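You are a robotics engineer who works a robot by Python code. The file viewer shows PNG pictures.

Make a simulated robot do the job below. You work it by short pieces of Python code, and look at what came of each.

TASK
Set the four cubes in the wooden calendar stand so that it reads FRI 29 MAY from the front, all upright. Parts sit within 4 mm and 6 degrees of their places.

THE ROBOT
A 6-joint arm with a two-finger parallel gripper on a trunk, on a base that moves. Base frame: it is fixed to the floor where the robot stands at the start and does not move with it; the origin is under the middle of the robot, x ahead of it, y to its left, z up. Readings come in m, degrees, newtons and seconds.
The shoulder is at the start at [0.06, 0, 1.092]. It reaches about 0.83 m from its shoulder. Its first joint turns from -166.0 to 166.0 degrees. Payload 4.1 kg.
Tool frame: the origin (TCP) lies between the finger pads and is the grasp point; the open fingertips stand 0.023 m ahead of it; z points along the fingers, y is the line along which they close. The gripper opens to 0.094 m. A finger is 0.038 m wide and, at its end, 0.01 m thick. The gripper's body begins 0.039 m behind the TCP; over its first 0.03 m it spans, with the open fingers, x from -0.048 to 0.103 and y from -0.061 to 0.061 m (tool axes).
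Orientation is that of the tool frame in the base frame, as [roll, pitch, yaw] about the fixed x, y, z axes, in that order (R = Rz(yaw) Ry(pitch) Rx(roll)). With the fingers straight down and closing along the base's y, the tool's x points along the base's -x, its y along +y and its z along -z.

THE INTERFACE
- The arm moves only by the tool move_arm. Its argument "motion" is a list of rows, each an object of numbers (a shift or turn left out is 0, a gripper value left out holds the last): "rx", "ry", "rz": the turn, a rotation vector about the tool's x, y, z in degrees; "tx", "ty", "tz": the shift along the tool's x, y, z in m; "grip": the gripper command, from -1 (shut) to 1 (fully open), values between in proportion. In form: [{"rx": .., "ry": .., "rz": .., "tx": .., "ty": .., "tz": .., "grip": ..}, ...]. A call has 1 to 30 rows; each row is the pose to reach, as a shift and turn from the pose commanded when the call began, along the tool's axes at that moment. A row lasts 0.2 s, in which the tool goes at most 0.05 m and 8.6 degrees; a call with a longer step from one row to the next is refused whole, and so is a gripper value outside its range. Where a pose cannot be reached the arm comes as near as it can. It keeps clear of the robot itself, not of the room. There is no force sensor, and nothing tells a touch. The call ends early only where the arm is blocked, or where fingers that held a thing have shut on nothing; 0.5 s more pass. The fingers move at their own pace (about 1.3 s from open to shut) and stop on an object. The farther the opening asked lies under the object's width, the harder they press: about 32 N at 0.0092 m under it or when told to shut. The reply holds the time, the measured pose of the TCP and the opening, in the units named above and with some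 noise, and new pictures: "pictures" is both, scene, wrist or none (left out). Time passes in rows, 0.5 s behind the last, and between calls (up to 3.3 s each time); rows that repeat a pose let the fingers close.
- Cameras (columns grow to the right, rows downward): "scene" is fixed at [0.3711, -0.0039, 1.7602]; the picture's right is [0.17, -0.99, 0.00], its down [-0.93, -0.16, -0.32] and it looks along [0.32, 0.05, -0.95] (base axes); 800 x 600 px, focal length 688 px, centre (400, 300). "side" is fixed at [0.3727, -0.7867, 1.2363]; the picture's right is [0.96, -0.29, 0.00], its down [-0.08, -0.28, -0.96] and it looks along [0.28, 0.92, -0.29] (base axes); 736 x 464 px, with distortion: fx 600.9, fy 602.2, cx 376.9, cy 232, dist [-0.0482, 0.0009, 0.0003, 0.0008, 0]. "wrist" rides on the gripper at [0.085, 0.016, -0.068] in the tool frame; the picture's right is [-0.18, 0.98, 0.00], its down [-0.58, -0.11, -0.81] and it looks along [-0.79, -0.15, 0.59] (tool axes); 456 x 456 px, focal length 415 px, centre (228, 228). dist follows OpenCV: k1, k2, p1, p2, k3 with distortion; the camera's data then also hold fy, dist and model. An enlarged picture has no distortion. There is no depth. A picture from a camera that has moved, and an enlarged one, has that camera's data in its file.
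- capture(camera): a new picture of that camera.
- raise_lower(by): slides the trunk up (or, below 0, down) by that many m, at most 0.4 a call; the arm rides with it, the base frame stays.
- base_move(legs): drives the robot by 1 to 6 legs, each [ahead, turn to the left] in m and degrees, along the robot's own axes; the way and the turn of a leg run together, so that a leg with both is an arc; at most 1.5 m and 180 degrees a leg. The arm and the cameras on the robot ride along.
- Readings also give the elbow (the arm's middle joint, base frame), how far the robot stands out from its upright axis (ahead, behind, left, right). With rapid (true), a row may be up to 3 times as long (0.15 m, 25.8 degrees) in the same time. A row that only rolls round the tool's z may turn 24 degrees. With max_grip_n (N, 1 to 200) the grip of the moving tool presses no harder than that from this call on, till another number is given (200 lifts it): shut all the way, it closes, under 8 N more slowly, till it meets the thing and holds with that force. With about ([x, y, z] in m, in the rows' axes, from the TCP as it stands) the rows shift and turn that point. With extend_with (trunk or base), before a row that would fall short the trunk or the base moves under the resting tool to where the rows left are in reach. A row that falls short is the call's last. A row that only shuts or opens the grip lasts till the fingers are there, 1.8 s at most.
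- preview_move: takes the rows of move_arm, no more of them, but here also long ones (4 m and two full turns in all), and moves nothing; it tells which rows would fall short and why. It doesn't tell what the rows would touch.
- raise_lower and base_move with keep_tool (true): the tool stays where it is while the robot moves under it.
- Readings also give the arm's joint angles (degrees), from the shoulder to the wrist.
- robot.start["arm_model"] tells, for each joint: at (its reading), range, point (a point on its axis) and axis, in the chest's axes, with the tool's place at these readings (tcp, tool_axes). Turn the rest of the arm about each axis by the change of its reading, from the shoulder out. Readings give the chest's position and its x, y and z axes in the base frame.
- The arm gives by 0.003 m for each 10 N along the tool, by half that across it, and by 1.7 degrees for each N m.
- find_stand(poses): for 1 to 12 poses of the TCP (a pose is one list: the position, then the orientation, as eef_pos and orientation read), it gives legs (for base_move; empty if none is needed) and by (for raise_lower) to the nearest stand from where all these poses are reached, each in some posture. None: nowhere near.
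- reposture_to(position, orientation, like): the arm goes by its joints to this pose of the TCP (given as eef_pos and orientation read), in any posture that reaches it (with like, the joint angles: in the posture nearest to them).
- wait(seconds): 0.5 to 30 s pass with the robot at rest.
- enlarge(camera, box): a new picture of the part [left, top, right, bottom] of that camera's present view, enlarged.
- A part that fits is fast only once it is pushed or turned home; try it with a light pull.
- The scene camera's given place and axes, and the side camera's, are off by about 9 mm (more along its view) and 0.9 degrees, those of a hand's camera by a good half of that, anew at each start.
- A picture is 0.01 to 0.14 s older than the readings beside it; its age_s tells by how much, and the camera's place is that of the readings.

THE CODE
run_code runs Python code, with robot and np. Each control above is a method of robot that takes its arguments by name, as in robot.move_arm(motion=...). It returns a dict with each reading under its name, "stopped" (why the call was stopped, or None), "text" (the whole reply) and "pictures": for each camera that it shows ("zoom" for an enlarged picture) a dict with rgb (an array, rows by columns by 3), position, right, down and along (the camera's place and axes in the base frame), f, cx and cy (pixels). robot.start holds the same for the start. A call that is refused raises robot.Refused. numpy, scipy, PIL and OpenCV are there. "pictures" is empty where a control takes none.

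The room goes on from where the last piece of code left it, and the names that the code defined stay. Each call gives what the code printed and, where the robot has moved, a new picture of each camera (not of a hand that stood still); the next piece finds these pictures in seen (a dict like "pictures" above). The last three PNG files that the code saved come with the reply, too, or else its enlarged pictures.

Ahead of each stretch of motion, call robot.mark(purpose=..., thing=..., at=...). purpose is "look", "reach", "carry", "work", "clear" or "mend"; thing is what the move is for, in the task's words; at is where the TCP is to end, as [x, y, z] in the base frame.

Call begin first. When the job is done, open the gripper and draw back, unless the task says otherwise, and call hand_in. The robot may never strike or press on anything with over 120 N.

Request:
begin()

```text
The code runs in /workdir/runs/start0.
clock: 0.0
eef_pos: [0.3296, -0.2557, 1.0965]
orientation: [-180.0, 0.0, 179.9]
width: 0.0936
joint angles: [43.6, 4.0, 0.0, 114.1, 0.0, 61.8, -43.6]
elbow: [0.1042, -0.0408, 1.4019]
trunk travel left (down, up): [-0.522, 0.068]
robot x, y, heading: [-0.0015, -0.0001, 0.0]
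stands out: [0.384, 0.255, 0.268, 0.318]
chest position: [0.0001, -0.0002, 1.0927]
chest axes: [[1.0, 0.0, 0.0], [0.0, 1.0, 0.0], [0.0, 0.0, 1.0]]
at 0 s; pictures: scene, wrist, side
```

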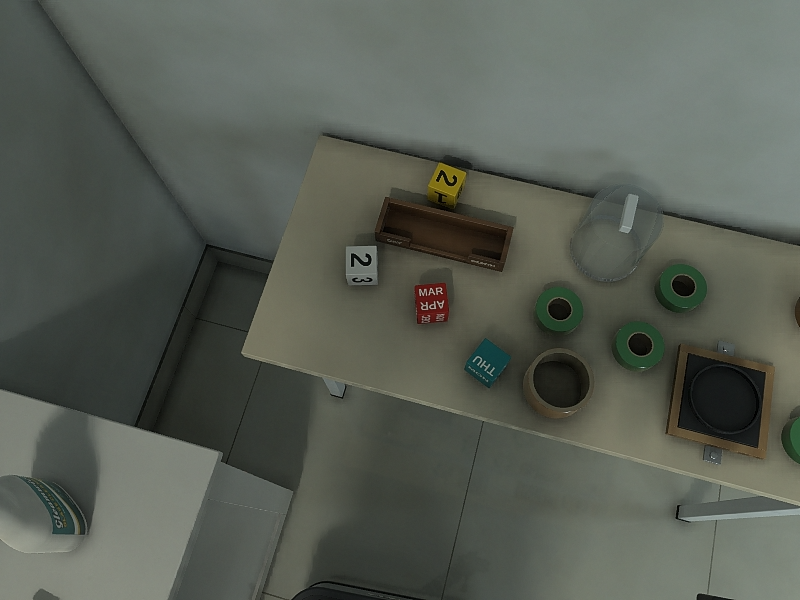

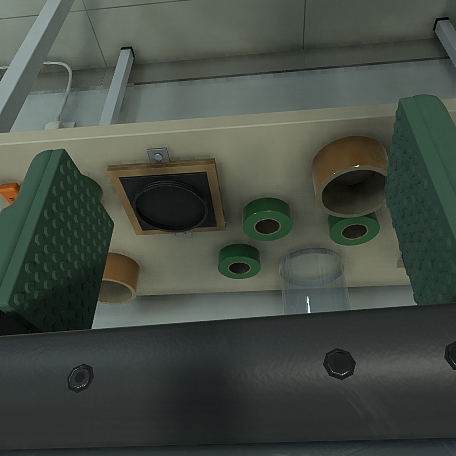

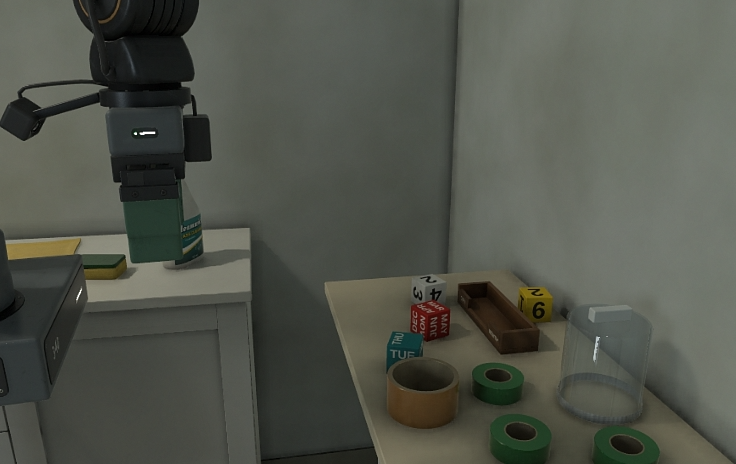

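```python
from PIL import Image
import json
print({k:v for k,v in robot.start.items() if k not in('pictures',)})
def sv(r,name,cam='zoom'):
    p=r['pictures'][cam]; Image.fromarray(p['rgb']).save(name); return p
z1=sv(robot.enlarge(camera='scene',box=[330,140,530,290]),'a.png')
z2=sv(robot.enlarge(camera='scene',box=[390,270,530,400]),'b.png')
z3=sv(robot.enlarge(camera='side',box=[375,260,565,385]),'c.png')
for z in (z1,z2,z3): print({k:(v if k!='rgb' else v.shape) for k,v in z.items()})
```

```text
{'stopped': None, 'text': 'clock: 0.0\neef_pos: [0.3296, -0.2557, 1.0965]\norientation: [-180.0, 0.0, 179.9]\nwidth: 0.0936\njoint angles: [43.6, 4.0, 0.0, 114.1, 0.0, 61.8, -43.6]\nelbow: [0.1042, -0.0408, 1.4019]\ntrunk travel left (down, up): [-0.522, 0.068]\nrobot x, y, heading: [-0.0015, -0.0001, 0.0]\nstands out: [0.384, 0.255, 0.268, 0.318]\nchest position: [0.0001, -0.0002, 1.0927]\nchest axes: [[1.0, 0.0, 0.0], [0.0, 1.0, 0.0], [0.0, 0.0, 1.0]]', 'clock': 0.0, 'eef_pos': [0.3296, -0.2557, 1.0965], 'orientation': [-180.0, 0.0, 179.9], 'width': 0.0936, 'joint angles': [43.6, 4.0, 0.0, 114.1, 0.0, 61.8, -43.6], 'elbow': [0.1042, -0.0408, 1.4019], 'trunk travel left (down, up)': [-0.522, 0.068], 'robot x, y, heading': [-0.0015, -0.0001, 0.0], 'stands out': [0.384, 0.255, 0.268, 0.318], 'chest position': [0.0001, -0.0002, 1.0927], 'chest axes': [[1.0, 0.0, 0.0], [0.0, 1.0, 0.0], [0.0, 0.0, 1.0]], 'arm_model': {'at': [43.59, 4.02, 0.0, 114.15, 0.0, 61.84, -43.58], 'range': [[-164.0, 164.0], [-84.0, 118.0], [0.0, 0.0], [2.0, 147.0], [-164.0, 164.0], [-115.0, 115.0], [-172.0, 172.0]], 'point': [[0.06, 0.0, -0.1608], [0.06, 0.0, 0.0001], [0.0648, -0.0045, 0.0935], [0.1021, -0.04, 0.3089], [0.1833, -0.1173, 0.29], [0.3295, -0.2565, 0.1819], [0.3295, -0.2565, 0.1119]], 'axis':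 [[0.0, 0.0, -1.0], [0.6894, 0.7243, 0.0], [0.0, 0.0, 0.0], [0.6894, 0.7243, 0.0], [0.6386, -0.6078, -0.472], [0.6894, 0.7244, -0.0001], [-0.0001, 0.0, -1.0]], 'slides': [False, False, False, False, False, False, False], 'tcp': [0.3295, -0.2565, 0.0049], 'tool_axes': [[-1.0, 0.0, 0.0001], [0.0, 1.0, 0.0], [-0.0001, 0.0, -1.0]]}}
{'position': array([ 0.3711, -0.0039,  1.7602]), 'right': array([ 0.1681, -0.9858,  0.    ]), 'down': array([-0.9325, -0.159 , -0.3243]), 'along': array([ 0.3197,  0.0545, -0.9459]), 'f': 2753.8, 'cx': 280.0, 'cy': 640.0, 'age_s': 0.091, 'rgb': (600, 800, 3)}
{'position': array([ 0.3711, -0.0039,  1.7602]), 'right': array([ 0.1681, -0.9858,  0.    ]), 'down': array([-0.9325, -0.159 , -0.3243]), 'along': array([ 0.3197,  0.0545, -0.9459]), 'f': 3177.5, 'cx': 123.1, 'cy': 138.5, 'age_s': 0.091, 'rgb': (600, 800, 3)}
{'position': array([ 0.3727, -0.7867,  1.2363]), 'right': array([ 0.9563, -0.2924,  0.    ]), 'down': array([-0.0844, -0.2761, -0.9574]), 'along': array([ 0.2799,  0.9156, -0.2887]), 'f': 2201.2, 'cx': 24.5, 'cy': -102.6, 'age_s': 0.082, 'rgb': (461, 736, 3)}
at 0 s; pictures: a.png, b.png, c.png
```

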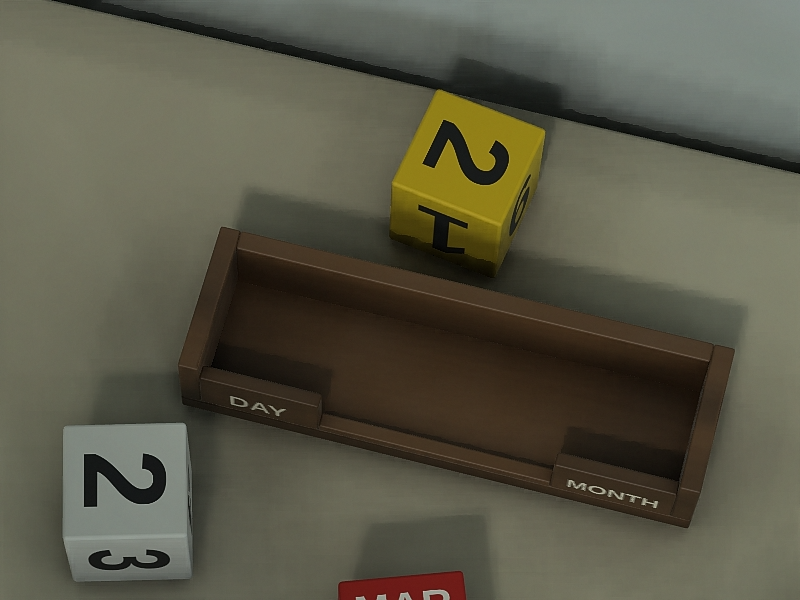

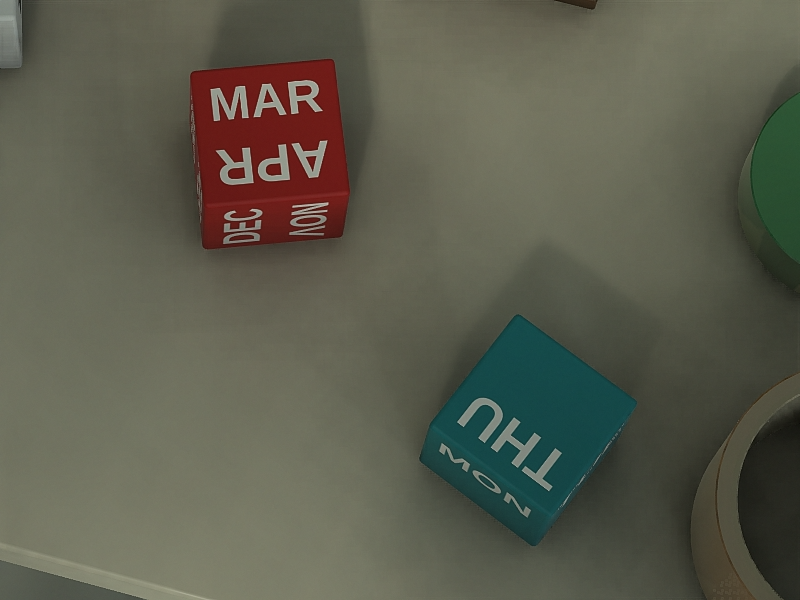

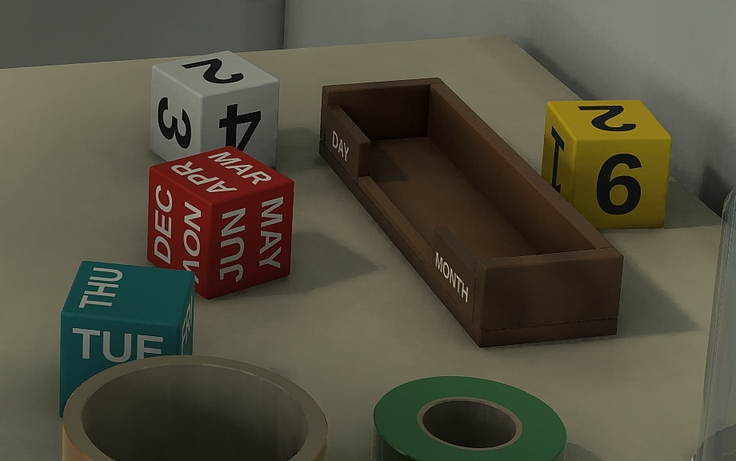

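```python
zs_teal=sv(robot.enlarge(camera='side',box=[370,322,450,377]),'a.png')
zs_rw=sv(robot.enlarge(camera='side',box=[380,270,500,346]),'b.png')
zs_y=sv(robot.enlarge(camera='side',box=[450,275,575,355]),'c.png')
```

```text
at 0 s; pictures: a.png, b.png, c.png
```

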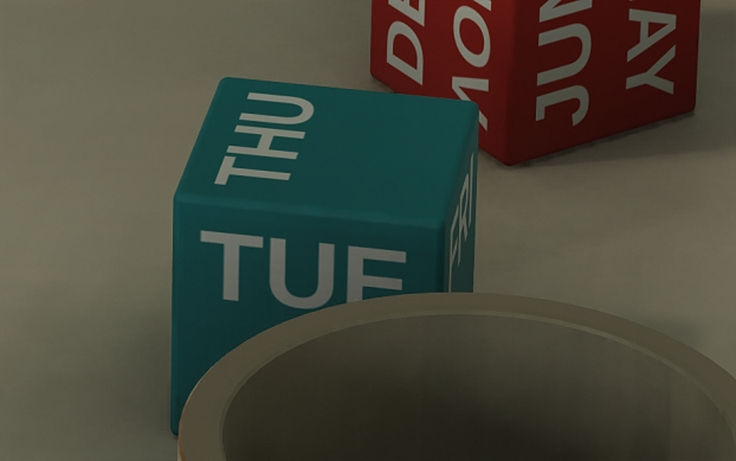

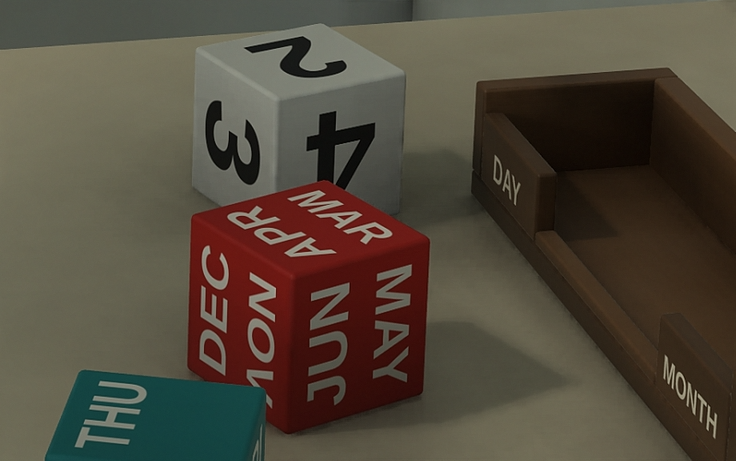

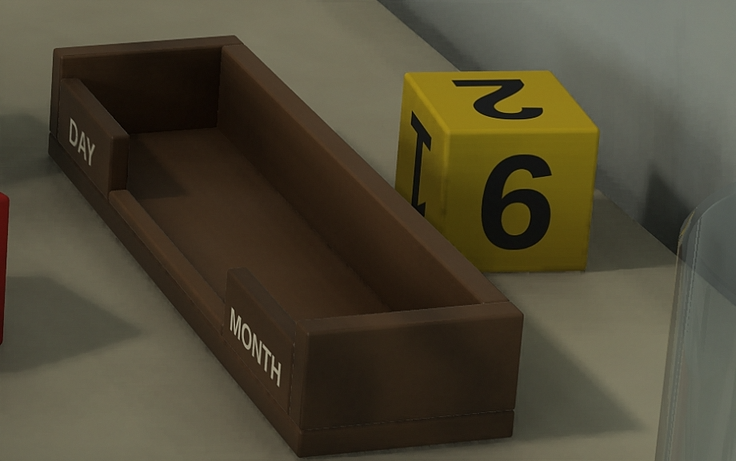

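```python
sc_st=sv(robot.enlarge(camera='scene',box=[365,155,525,275]),'a.png')
sc_wr=sv(robot.enlarge(camera='scene',box=[330,232,464,332]),'b.png')
sc_t=sv(robot.enlarge(camera='scene',box=[440,320,600,440]),'c.png')
def ray(p,u,v):
    d=np.array(p['along'])+np.array(p['right'])*(u-p['cx'])/p['f']+np.array(p['down'])*(v-p['cy'])/p['f']
    return np.array(p['position']),d/np.linalg.norm(d)
def tri(*obs):
    A=np.zeros((3,3));b=np.zeros(3);rs=[ray(*o) for o in obs]
    for o,d in rs:
        M=np.eye(3)-np.outer(d,d);A+=M;b+=M@o
    X=np.linalg.solve(A,b)
    return X,[np.linalg.norm(np.cross(X-o,d)) for o,d in rs]
np.set_printoptions(precision=4,suppress=True)
for n,a,b in [('y1',(z1,437,89),(zs_y,549,71)),('y2',(z1,546,128),(zs_y,599,129)),('y3',(z1,503,225),(zs_y,444,132)),('y4',(z1,392,183),(zs_y,403,72)),
 ('sBL',(z1,221,228),(zs_y,236,36)),('sBR',(z1,735,349),(zs_y,523,307)),('sFRb',(z1,689,527),(zs_y,301,456)),('sFL',(z1,179,366),(zs_y,53,49)),
 ('w1',(z1,64,427),(zs_rw,320,23)),('w2',(z1,186,423),(zs_rw,405,71)),('w3',(z1,190,535),(zs_rw,277,99)),('w4',(z1,64,538),(zs_rw,195,48)),
 ('t1',(z2,518,314),(zs_teal,478,102)),('t2',(z2,637,402),(zs_teal,443,226)),('t3',(z2,553,515),(zs_teal,174,197)),('t4',(z2,431,424),(zs_teal,222,77))]:
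    print(n,*tri(a,b))
```

```text
y1 [0.9076 0.025  0.8558] [np.float64(0.006358129097348458), np.float64(0.006358129097347979)]
y2 [ 0.8975 -0.0173  0.8562] [np.float64(0.00595517033300107), np.float64(0.005955170333001021)]
y3 [ 0.8547 -0.0071  0.8566] [np.float64(0.005841592667981447), np.float64(0.005841592667981482)]
y4 [0.8656 0.0356 0.8565] [np.float64(0.006449967432528465), np.float64(0.0064499674325282745)]
sBL [0.8423 0.0954 0.8477] [np.float64(0.0073155369480370136), np.float64(0.007315536948036886)]
sBR [ 0.8238 -0.0978  0.8493] [np.float64(0.006619584618917255), np.float64(0.006619584618917278)]
sFRb [ 0.7665 -0.0926  0.814 ] [np.float64(0.006584282264766632), np.float64(0.006584282264766609)]
sFL [0.784  0.1008 0.8484] [np.float64(0.00702856743228587), np.float64(0.00702856743228587)]
w1 [0.7498 0.136  0.8576] [np.float64(0.007164272536483536), np.float64(0.007164272536483433)]
w2 [0.7584 0.0933 0.8577] [np.float64(0.006999520816286127), np.float64(0.006999520816286133)]
w3 [0.7164 0.0844 0.8578] [np.float64(0.006896726818811713), np.float64(0.006896726818811319)]
w4 [0.708  0.1279 0.8577] [np.float64(0.007090262406339721), np.float64(0.007090262406339725)]
t1 [ 0.6496 -0.0776  0.8567] [np.float64(0.007345264385977371), np.float64(0.007345264385977255)]
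t2 [ 0.629  -0.1154  0.856 ] [np.float64(0.007284608816981447), np.float64(0.007284608816981441)]
t3 [ 0.591 -0.095  0.857] [np.float64(0.007002764496523486), np.float64(0.007002764496523045)]
t4 [ 0.6119 -0.0566  0.857 ] [np.float64(0.00706301217270809), np.float64(0.007063012172707821)]
at 0 s; pictures: a.png, b.png, c.png
```

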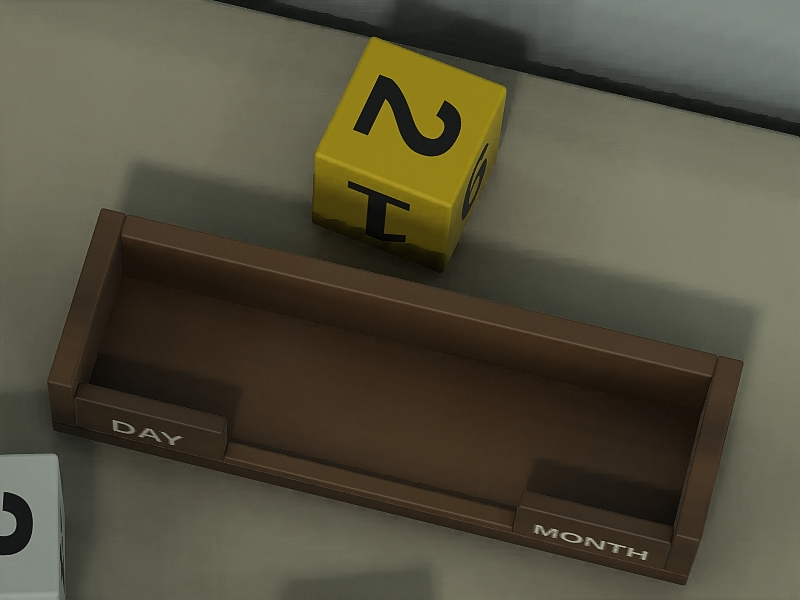

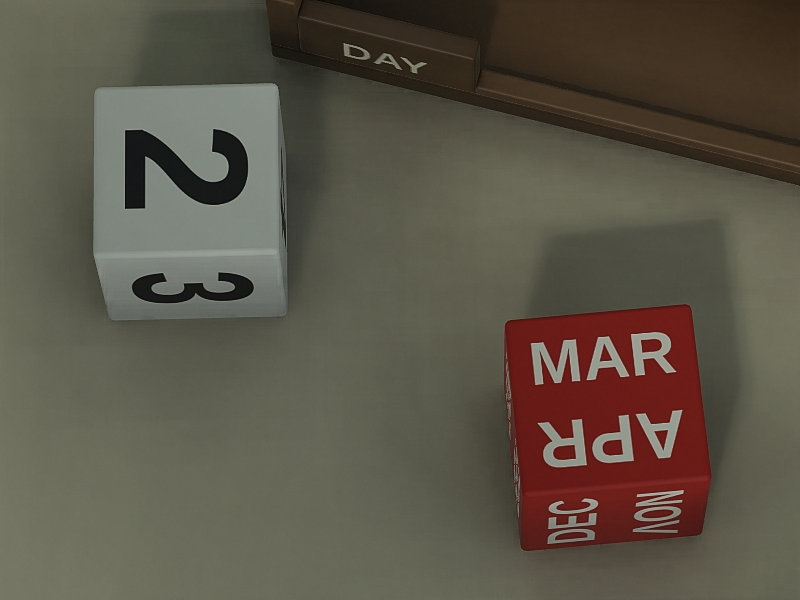

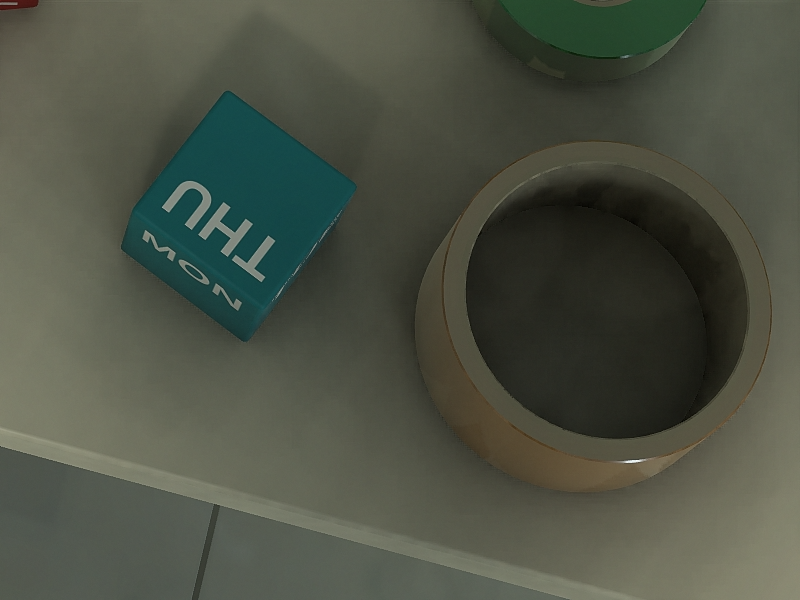

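```python
def svb(r,name,cam='zoom',g=0.6):
    p=r['pictures'][cam]; Image.fromarray((255*(p['rgb']/255.)**g).astype(np.uint8)).save(name); return p
g1=svb(robot.enlarge(camera='side',box=[0,70,320,272]),'a.png')
g2=svb(robot.enlarge(camera='side',box=[0,0,240,150]),'b.png')
r=robot.capture(camera='wrist'); w0=svb(r,'c.png','wrist')
print(r['text']); print({k:(v if k!='rgb' else v.shape) for k,v in w0.items()})
print({k:(v if k!='rgb' else v.shape) for k,v in robot.start['pictures']['side'].items()})
import os; print(os.listdir('.'))
```

```text
taken
{'position': array([ 0.2431, -0.2389,  1.1664]), 'right': array([ 0.185 ,  0.9827, -0.0012]), 'down': array([ 0.5818, -0.1085,  0.8061]), 'along': array([ 0.792 , -0.1498, -0.5918]), 'f': 415.2, 'cx': 228.0, 'cy': 228.0, 'age_s': 0.048, 'rgb': (456, 456, 3)}
{'position': array([ 0.3727, -0.7867,  1.2363]), 'right': array([ 0.9563, -0.2924,  0.    ]), 'down': array([-0.0844, -0.2761, -0.9574]), 'along': array([ 0.2799,  0.9156, -0.2887]), 'f': 600.9, 'cx': 376.9, 'cy': 232.0, 'fy': 602.2, 'dist': array([-0.0482,  0.0009,  0.0003,  0.0008,  0.    ]), 'model': 'radial', 'age_s': 0.082, 'rgb': (464, 736, 3)}
['now.json', '.link', '.new', 'a.png', '.mark', 'c.png', '.shown', 'printed.txt', 'pics', 'b.png']
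at 0 s; pictures: a.png, b.png, c.png
```

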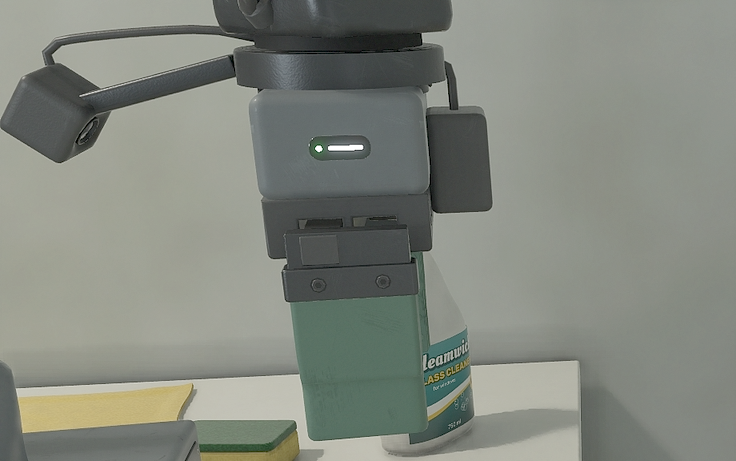

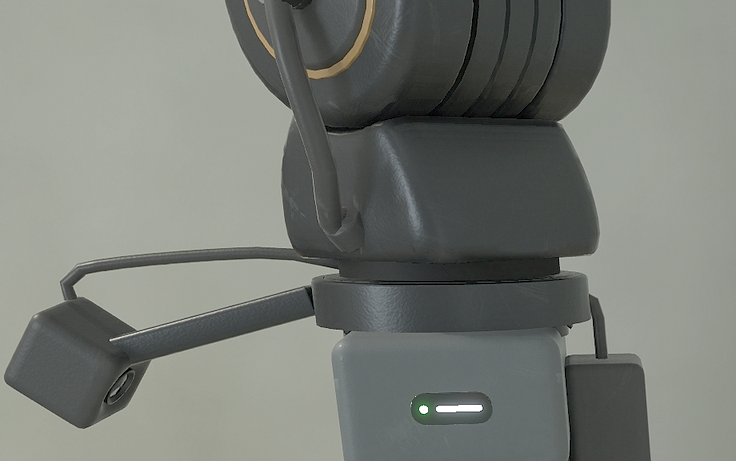

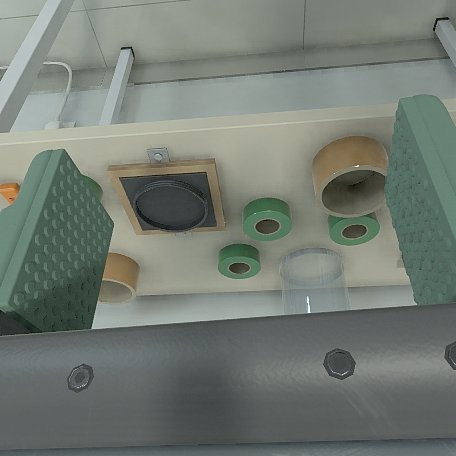

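```python
from scipy.spatial.transform import Rotation as Rot
def onplane(p,u,v,n,c):
    o,d=ray(p,u,v); n=np.array(n,float); return o+d*(c-o@n)/(d@n)
tcp0=np.array([0.3296,-0.2563,1.097])
for n,p,u,v,y in [('tipL',g1,308,440,-.057),('tipR',g1,424,430,-.057),('fingTopL',g1,289,302,-.061),('fingTopR',g1,416,294,-.061),('boxBR',g1,492,209,-.012),('boxTR',g1,484,108,-.012),('bodyTL',g1,250,92,-.04),('bodyTR',g1,427,88,-.04),('camL',g1,0,126,.005),('camB',g1,63,163,.005),('ringL',g1,234,65,0),('ringR',g1,445,60,0),('wrL',g2,282,200,0),('wrR',g2,600,230,0),('w5R',g2,612,20,0),('w5L',g2,225,0,0)]:
    print(n,onplane(p,u,v,[0,1,0],tcp0[1]+y)-tcp0)
S0=robot.start['pictures']['scene']; SD0=robot.start['pictures']['side']
for n,a,b in [('tabFL',(S0,242,353),(SD0,325,282)),('tabBL',(S0,322,135),(SD0,510,270)),
 ('dayTR_back',(sc_st,227,418),(zs_y,128,136)),('dayTR_front',(sc_st,224,433),(zs_y,110,138)),('lipL_back',(sc_st,228,443),(zs_y,128,190)),('monTL_back',(sc_st,521,490),(zs_y,246,268)),
 ('floorBL',(sc_st,123,274),(zs_y,217,128)),('inBL',(sc_st,122,235),(zs_y,220,46)),('inBR',(sc_st,712,376),(zs_y,480,303)),('FRtop',(sc_st,699,541),(zs_y,305,332))]:
    print(n,*tri(a,b))
for n,u,v,z in [('tape',560,379,.86),('tapeL',527,379,.86),('green1',560,308,.83),('green1L',536,308,.83),('jar',605,250,.812),('jarL',570,250,.812),('tabF',800,500,.812),('tabFL',242,353,.812),('tabB',800,246,.812),('tabBL',322,135,.812),('wallfloor',206,245,0.1)]:
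    print(n,onplane(S0,u,v,[0,0,1],z))
print(tri((S0,629,211),(SD0,610,308)))
```

```text
tipL [-0.0126 -0.057  -0.0176]
tipR [ 0.0256 -0.057  -0.0178]
fingTopL [-0.0126 -0.061   0.0324]
fingTopR [ 0.0276 -0.061   0.0323]
boxBR [ 0.0559 -0.012   0.0518]
boxTR [ 0.056  -0.012   0.0892]
bodyTL [-0.0188 -0.04    0.0993]
bodyTR [ 0.037  -0.04    0.0992]
camL [-0.1054  0.005   0.0862]
camB [-0.0881  0.005   0.0727]
ringL [-0.028   0.      0.1056]
ringR [0.0438 0.     0.1059]
wrL [-0.0321  0.      0.1314]
wrR [0.048 0.    0.123]
w5R [0.0558 0.     0.178 ]
w5L [-0.0391  0.      0.1807]
tabFL [0.5818 0.2564 0.8168] [np.float64(0.007152003127229229), np.float64(0.0071520031272290785)]
tabBL [0.9511 0.2174 0.8132] [np.float64(0.0074599072915278964), np.float64(0.007459907291527936)]
dayTR_back [0.7844 0.0483 0.8414] [np.float64(0.006761177746908025), np.float64(0.006761177746908295)]
dayTR_front [0.7792 0.0485 0.8415] [np.float64(0.006413087092253076), np.float64(0.006413087092253099)]
lipL_back [0.7844 0.0476 0.8247] [np.float64(0.007229311624600473), np.float64(0.007229311624600369)]
monTL_back [ 0.7768 -0.0395  0.8404] [np.float64(0.006791589111962168), np.float64(0.006791589111962141)]
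floorBL [0.8346 0.0883 0.8215] [np.float64(0.006524780350784486), np.float64(0.006524780350784375)]
inBL [0.8339 0.0881 0.8485] [np.float64(0.006501776365040549), np.float64(0.00650177636504043)]
inBR [ 0.8176 -0.0891  0.8476] [np.float64(0.005891766288569764), np.float64(0.005891766288569565)]
FRtop [ 0.766  -0.0915  0.848 ] [np.float64(0.0064671352079838755), np.float64(0.006467135207984065)]
tape [ 0.6016 -0.1805  0.86  ]
tapeL [ 0.5943 -0.1372  0.86  ]
green1 [ 0.7119 -0.1767  0.83  ]
green1L [ 0.7062 -0.1431  0.83  ]
jar [ 0.8208 -0.2377  0.812 ]
jarL [ 0.812  -0.1862  0.812 ]
tabF [ 0.5046 -0.5184  0.812 ]
tabFL [0.5756 0.2583 0.812 ]
tabB [ 0.8764 -0.5249  0.812 ]
tabBL [0.9435 0.2192 0.812 ]
wallfloor [0.997  0.6186 0.1   ]
(array([ 0.8266, -0.2359,  0.9404]), [np.float64(0.0052698835431905155), np.float64(0.005269883543190524)])
at 0 s; pictures: none, as the robot has not moved
```

```python
src='''
import numpy as np, cv2
from PIL import Image
from scipy.spatial.transform import Rotation as Rot
from scipy.optimize import least_squares
from scipy.ndimage import map_coordinates, gaussian_filter
def camR(p):
    M=np.array([p['right'],p['down'],p['along']],float).T
    U,_,Vt=np.linalg.svd(M); return U@Vt
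def corr(p,c):
    # c: shift (m) and turn (rad), both in the camera's own axes
    R=camR(p); q=dict(p); q['position']=np.array(p['position'])+R@c[:3]
    R2=R@Rot.from_rotvec(c[3:6]).as_matrix()
    q['right'],q['down'],q['along']=R2.T; return q
def proj(p,X):
    X=np.atleast_2d(X)-np.array(p['position'])
    z=X@np.array(p['along']); x=X@np.array(p['right'])/z; y=X@np.array(p['down'])/z
    if 'dist' in p:
        k1,k2,p1,p2,k3=p['dist']; r2=x*x+y*y; s=1+k1*r2+k2*r2*r2
        x,y=x*s+2*p1*x*y+p2*(r2+2*x*x), y*s+p1*(r2+2*y*y)+2*p2*x*y
    return np.stack([p['cx']+p['f']*x,p['cy']+p.get('fy',p['f'])*y],1)
def Rz(d): return Rot.from_euler('z',d,degrees=True).as_matrix()
def Ry(d): return Rot.from_euler('y',d,degrees=True).as_matrix()
def Rx(d): return Rot.from_euler('x',d,degrees=True).as_matrix()
def T(R,p):
    M=np.eye(4);M[:3,:3]=R;M[:3,3]=p;return M
def ap(M,X): return np.asarray(X,float)@M[:3,:3].T+M[:3,3]
def box_edges(lo,hi):
    E=[]
    for a in range(3):
        b,c=(a+1)%3,(a+2)%3
        for sb in (lo,hi):
            for sc in (lo,hi):
                P=np.zeros(3);P[b]=sb[b];P[c]=sc[c];Q=P.copy();P[a]=lo[a];Q[a]=hi[a];E.append((P,Q))
    return E
def draw(p,segs,name,g=0.7,pts=None,scale=1):
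    im=(255*(p['rgb']/255.)**g).astype(np.uint8).copy()
    if scale!=1: im=cv2.resize(im,None,fx=scale,fy=scale,interpolation=cv2.INTER_CUBIC)
    for P,Q in segs:
        if min((P-p['position'])@p['along'],(Q-p['position'])@p['along'])<0.01: continue
        a,b=proj(p,[P,Q])*scale-0.5
        cv2.line(im,tuple(int(v) for v in a*16),tuple(int(v) for v in b*16),(255,0,255),1,cv2.LINE_AA,4)
    if pts is not None:
        for a in pts: cv2.circle(im,tuple(int(v) for v in (np.array(a)*scale-0.5)*16),24,(0,255,0),-1,cv2.LINE_AA,4)
    Image.fromarray(im).save(name)
def cube_segs(M,h=0.0225): return [(ap(M,P),ap(M,Q)) for P,Q in box_edges(-np.ones(3)*h,np.ones(3)*h)]
def cube_edge_pt(M,cpos,e,t,h,r):
    # e=(axis, sb, sc, kind): a point on the outline (kind 1) or on an inner rounded edge (kind 2)
    a,sb,sc,kind=e; b,c=(a+1)%3,(a+2)%3
    P=np.zeros(3);P[a]=t;P[b]=sb*(h-r);P[c]=sc*(h-r)
    o=np.zeros(3);o[b]=sb;o[c]=sc
    if kind==1:
        cl=M[:3,:3].T@(cpos-M[:3,3]); n=np.cross(np.eye(3)[a],cl-P); n/=np.linalg.norm(n)
        if n@o<0:n=-n
    else: n=o/np.sqrt(2)
    return ap(M,P+r*n)
def cube_vis(M,cpos,h=0.0225):
    cl=M[:3,:3].T@(cpos-M[:3,3]); out=[]
    for a in range(3):
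        b,c=(a+1)%3,(a+2)%3
        for sb in(-1,1):
            for sc in(-1,1):
                k=int(sb*cl[b]>h)+int(sc*cl[c]>h)
                if k: out.append((a,sb,sc,k))
    return out
def smooth(p):
    if '_s' not in p: p['_s']=np.stack([gaussian_filter(p['rgb'][...,k].astype(float),1.0) for k in range(3)],-1)
    return p['_s']
def find_edge(p,uv,tv,w,thr=1.5):
    im=smooth(p); tv=tv/np.linalg.norm(tv); n=np.array([-tv[1],tv[0]])
    s=np.arange(-w,w+.01,0.25); H,W=im.shape[:2]
    if not(w+3<uv[0]<W-w-3 and w+3<uv[1]<H-w-3): return None
    acc=0
    for k in(-2,-1,0,1,2):
        P=uv-0.5+k*tv+s[:,None]*n
        acc=acc+np.stack([map_coordinates(im[...,c],[P[:,1],P[:,0]],order=1) for c in range(3)],1)/5
    g=np.linalg.norm(gaussian_filter(np.gradient(acc,0.25,axis=0),(2,0)),axis=1); i=int(np.argmax(g))
    if i<2 or i>len(s)-3 or g[i]<thr: return None
    return uv+s[i]*n,n,g[i]
'''
open('lib.py','w').write(src); exec(src)
# manual bundle adjustment
st_pts=lambda s:dict(BL=[s['D'],s['L'],s['H']],BR=[s['D'],-s['L'],s['H']],FL=[-s['F'],s['L'],s['H']],FR=[-s['F'],-s['L'],s['H']],FRb=[-s['F'],-s['L'],0],FLb=[-s['F'],s['L'],0],BRb=[s['D'],-s['L'],0],
  iBL=[s['d'],s['l'],s['H']],iBR=[s['d'],-s['l'],s['H']],fBL=[s['d'],s['l'],s['fl']],dayb=[-s['d'],s['a'],s['hp']],dayf=[-s['F'],s['a'],s['hp']],monb=[-s['d'],-s['a'],s['hp']],lipb=[-s['d'],s['a'],s['hl']])
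stobs=[('BL',sc_st,102,208),('BR',sc_st,744,361),('FL',sc_st,48,381),('FR',sc_st,699,541),('FRb',sc_st,686,585),('FLb',sc_st,53,429),('iBL',sc_st,122,235),('iBR',sc_st,712,376),('fBL',sc_st,123,274),('dayb',sc_st,227,418),('dayf',sc_st,223,433),('monb',sc_st,521,490),('lipb',sc_st,228,443),
('BL',zs_y,237,35),('BR',zs_y,524,307),('FL',zs_y,53,49),('FR',zs_y,305,332),('FRb',zs_y,301,457),('BRb',zs_y,513,435),('FLb',zs_y,49,153),('iBL',zs_y,220,46),('iBR',zs_y,480,303),('fBL',zs_y,217,128),('dayb',zs_y,129,136),('dayf',zs_y,110,138),('monb',zs_y,246,268),('lipb',zs_y,128,190)]
for nm,p in (('a.png',sc_st),('b.png',zs_y)):
    draw(p,[],nm,g=0.5,pts=[(o[2],o[3]) for o in stobs if o[1] is p],scale=2)
```

```text
at 0 s; pictures: a.png, b.png
```

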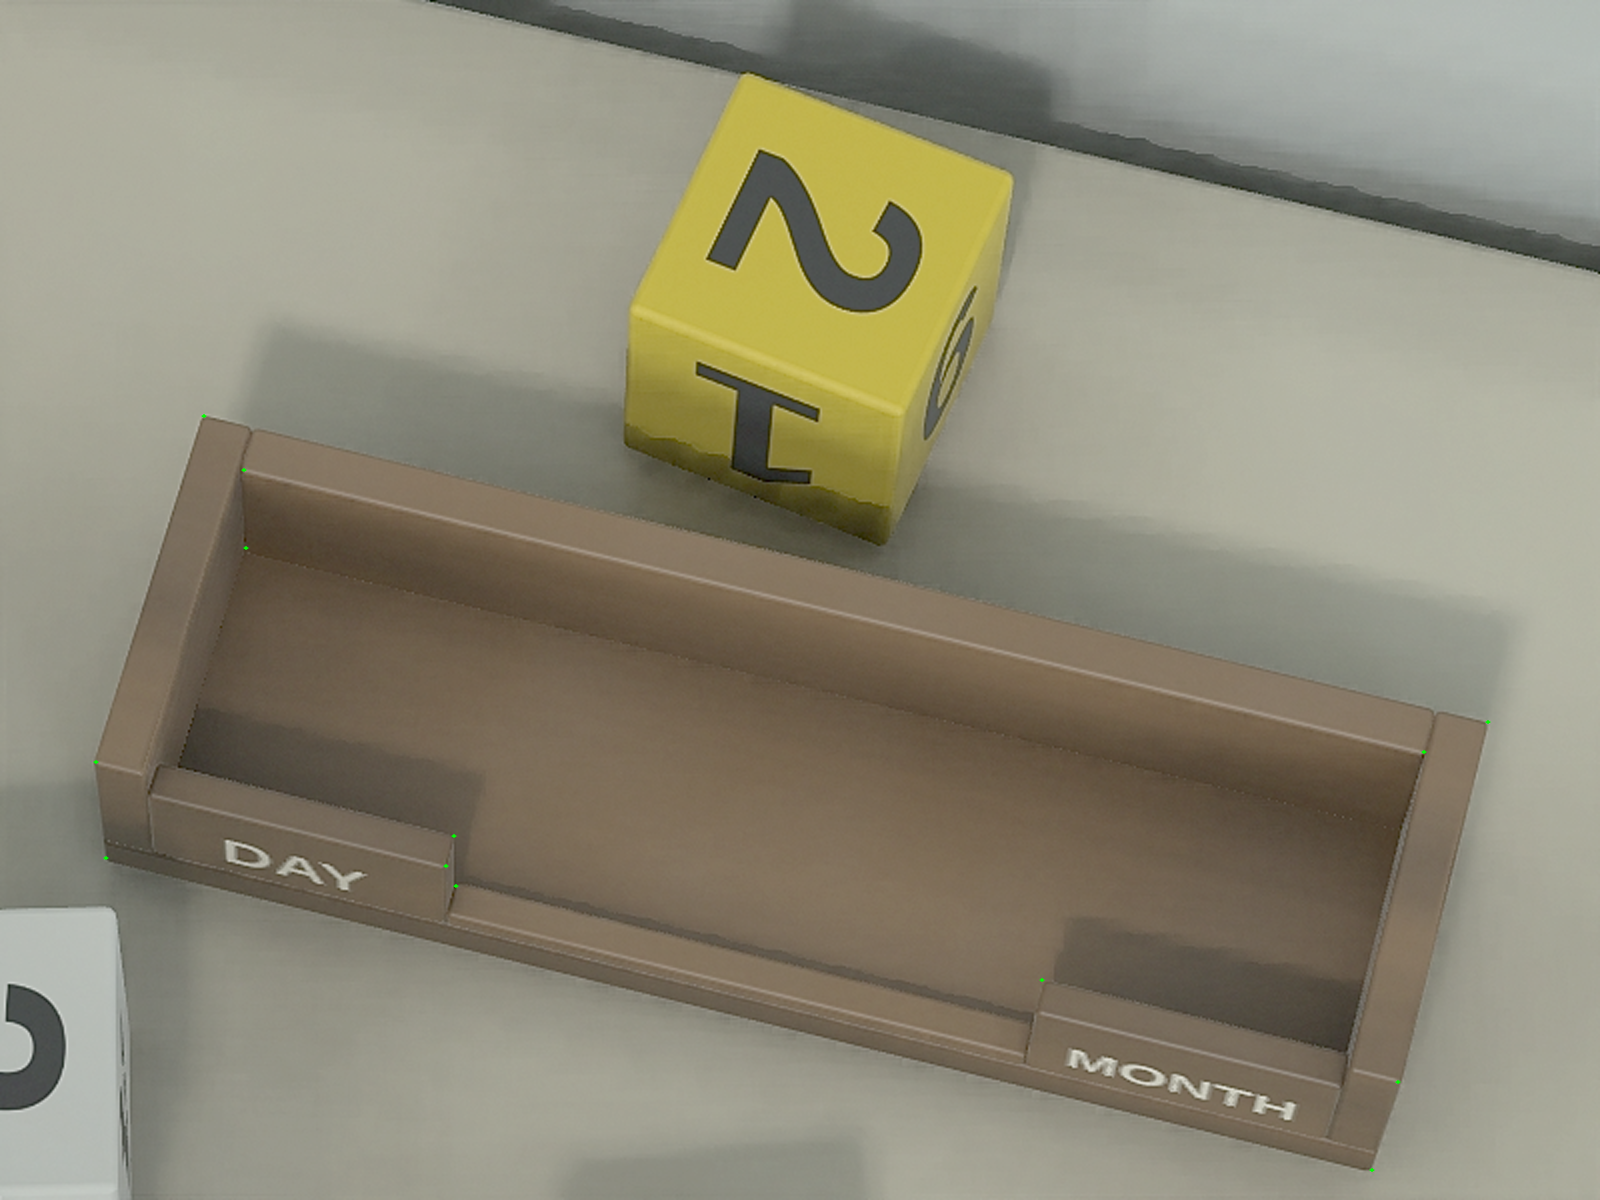

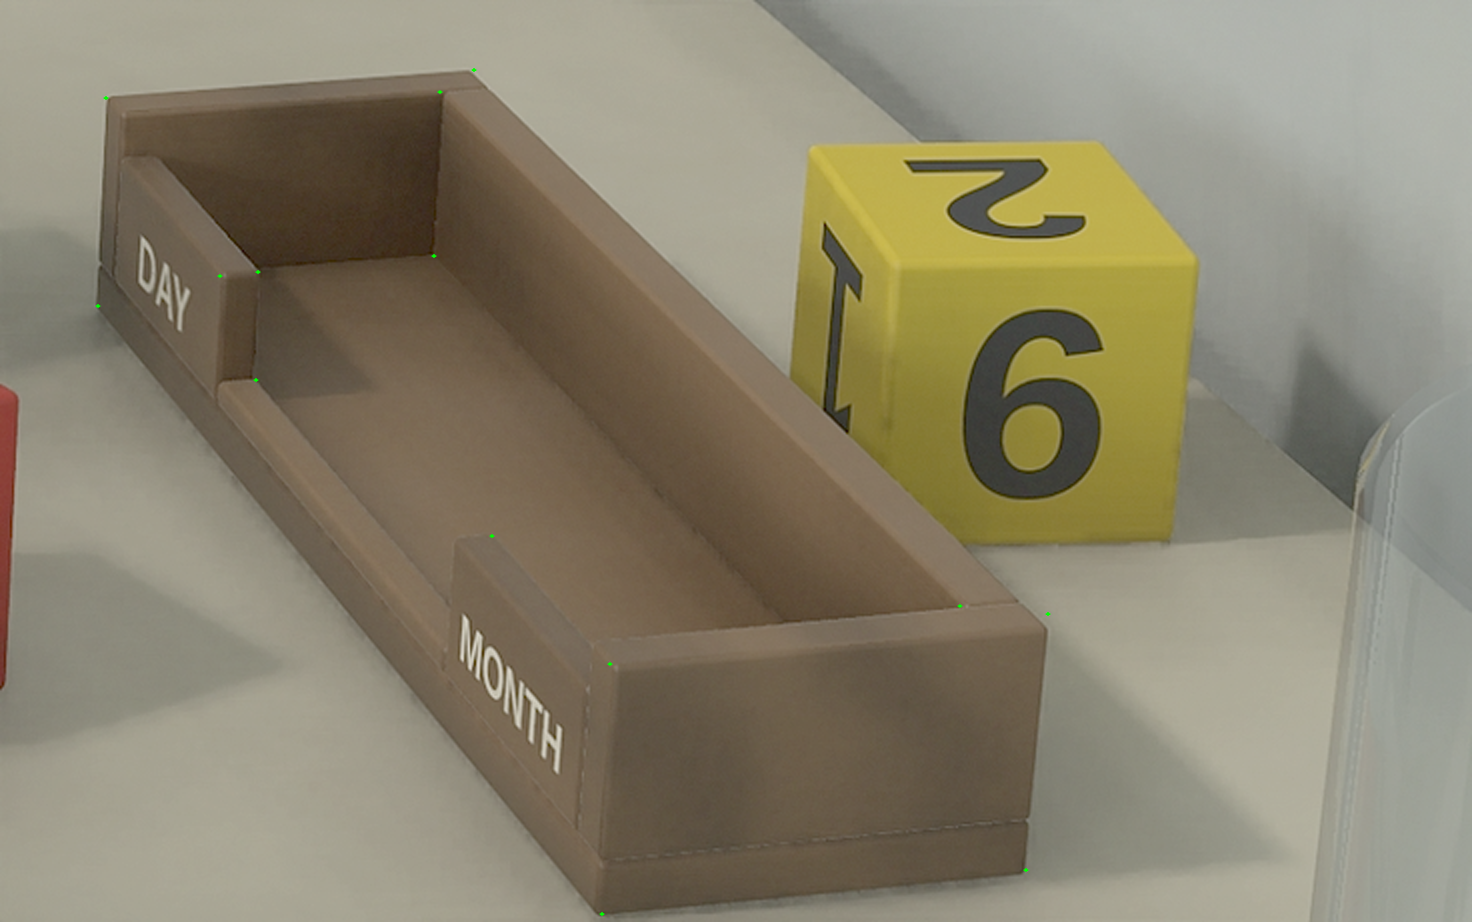

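```python
wz=svb(robot.enlarge(camera='wrist',box=[90,120,420,300]),'a.png')
sc_f=svb(robot.enlarge(camera='scene',box=[515,255,800,470]),'b.png')
draw(wz,[],'a.png',scale=3); draw(w0,[],'c.png',scale=3)
print(wz['rgb'].shape,wz['f'],wz['cx'],wz['cy'],wz['position'],wz['along'])
for i in range(5):
    p=robot.capture(camera='wrist')['pictures']['wrist']; print(p['position'],p['along'],p['right'])
print(open('now.json').read()[:1500]); print(os.listdir('pics')[:10])
```

```text
(456, 456, 3) 573.8 190.7 252.9 [ 0.2431 -0.2389  1.1664] [ 0.792  -0.1498 -0.5918]
[ 0.2431 -0.2389  1.1664] [ 0.792  -0.1498 -0.5918] [ 0.185   0.9827 -0.0012]
[ 0.2431 -0.2389  1.1664] [ 0.792  -0.1498 -0.5918] [ 0.185   0.9827 -0.0012]
[ 0.2431 -0.2389  1.1664] [ 0.792  -0.1498 -0.5918] [ 0.185   0.9827 -0.0012]
[ 0.2431 -0.2389  1.1664] [ 0.792  -0.1498 -0.5918] [ 0.185   0.9827 -0.0012]
[ 0.2431 -0.2389  1.1664] [ 0.792  -0.1498 -0.5918] [ 0.185   0.9827 -0.0012]
{"scene": "pics/001_scene", "wrist": "pics/001_wrist", "side": "pics/001_side"}
['011_zoom.png', '001_scene.png', '007_zoom.json', '012_zoom.json', '016_wrist.json', '004_zoom.png', '020_wrist.png', '008_zoom.png', '000_scene.png', '003_zoom.json']
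at 0 s; pictures: b.png, a.png, c.png
```

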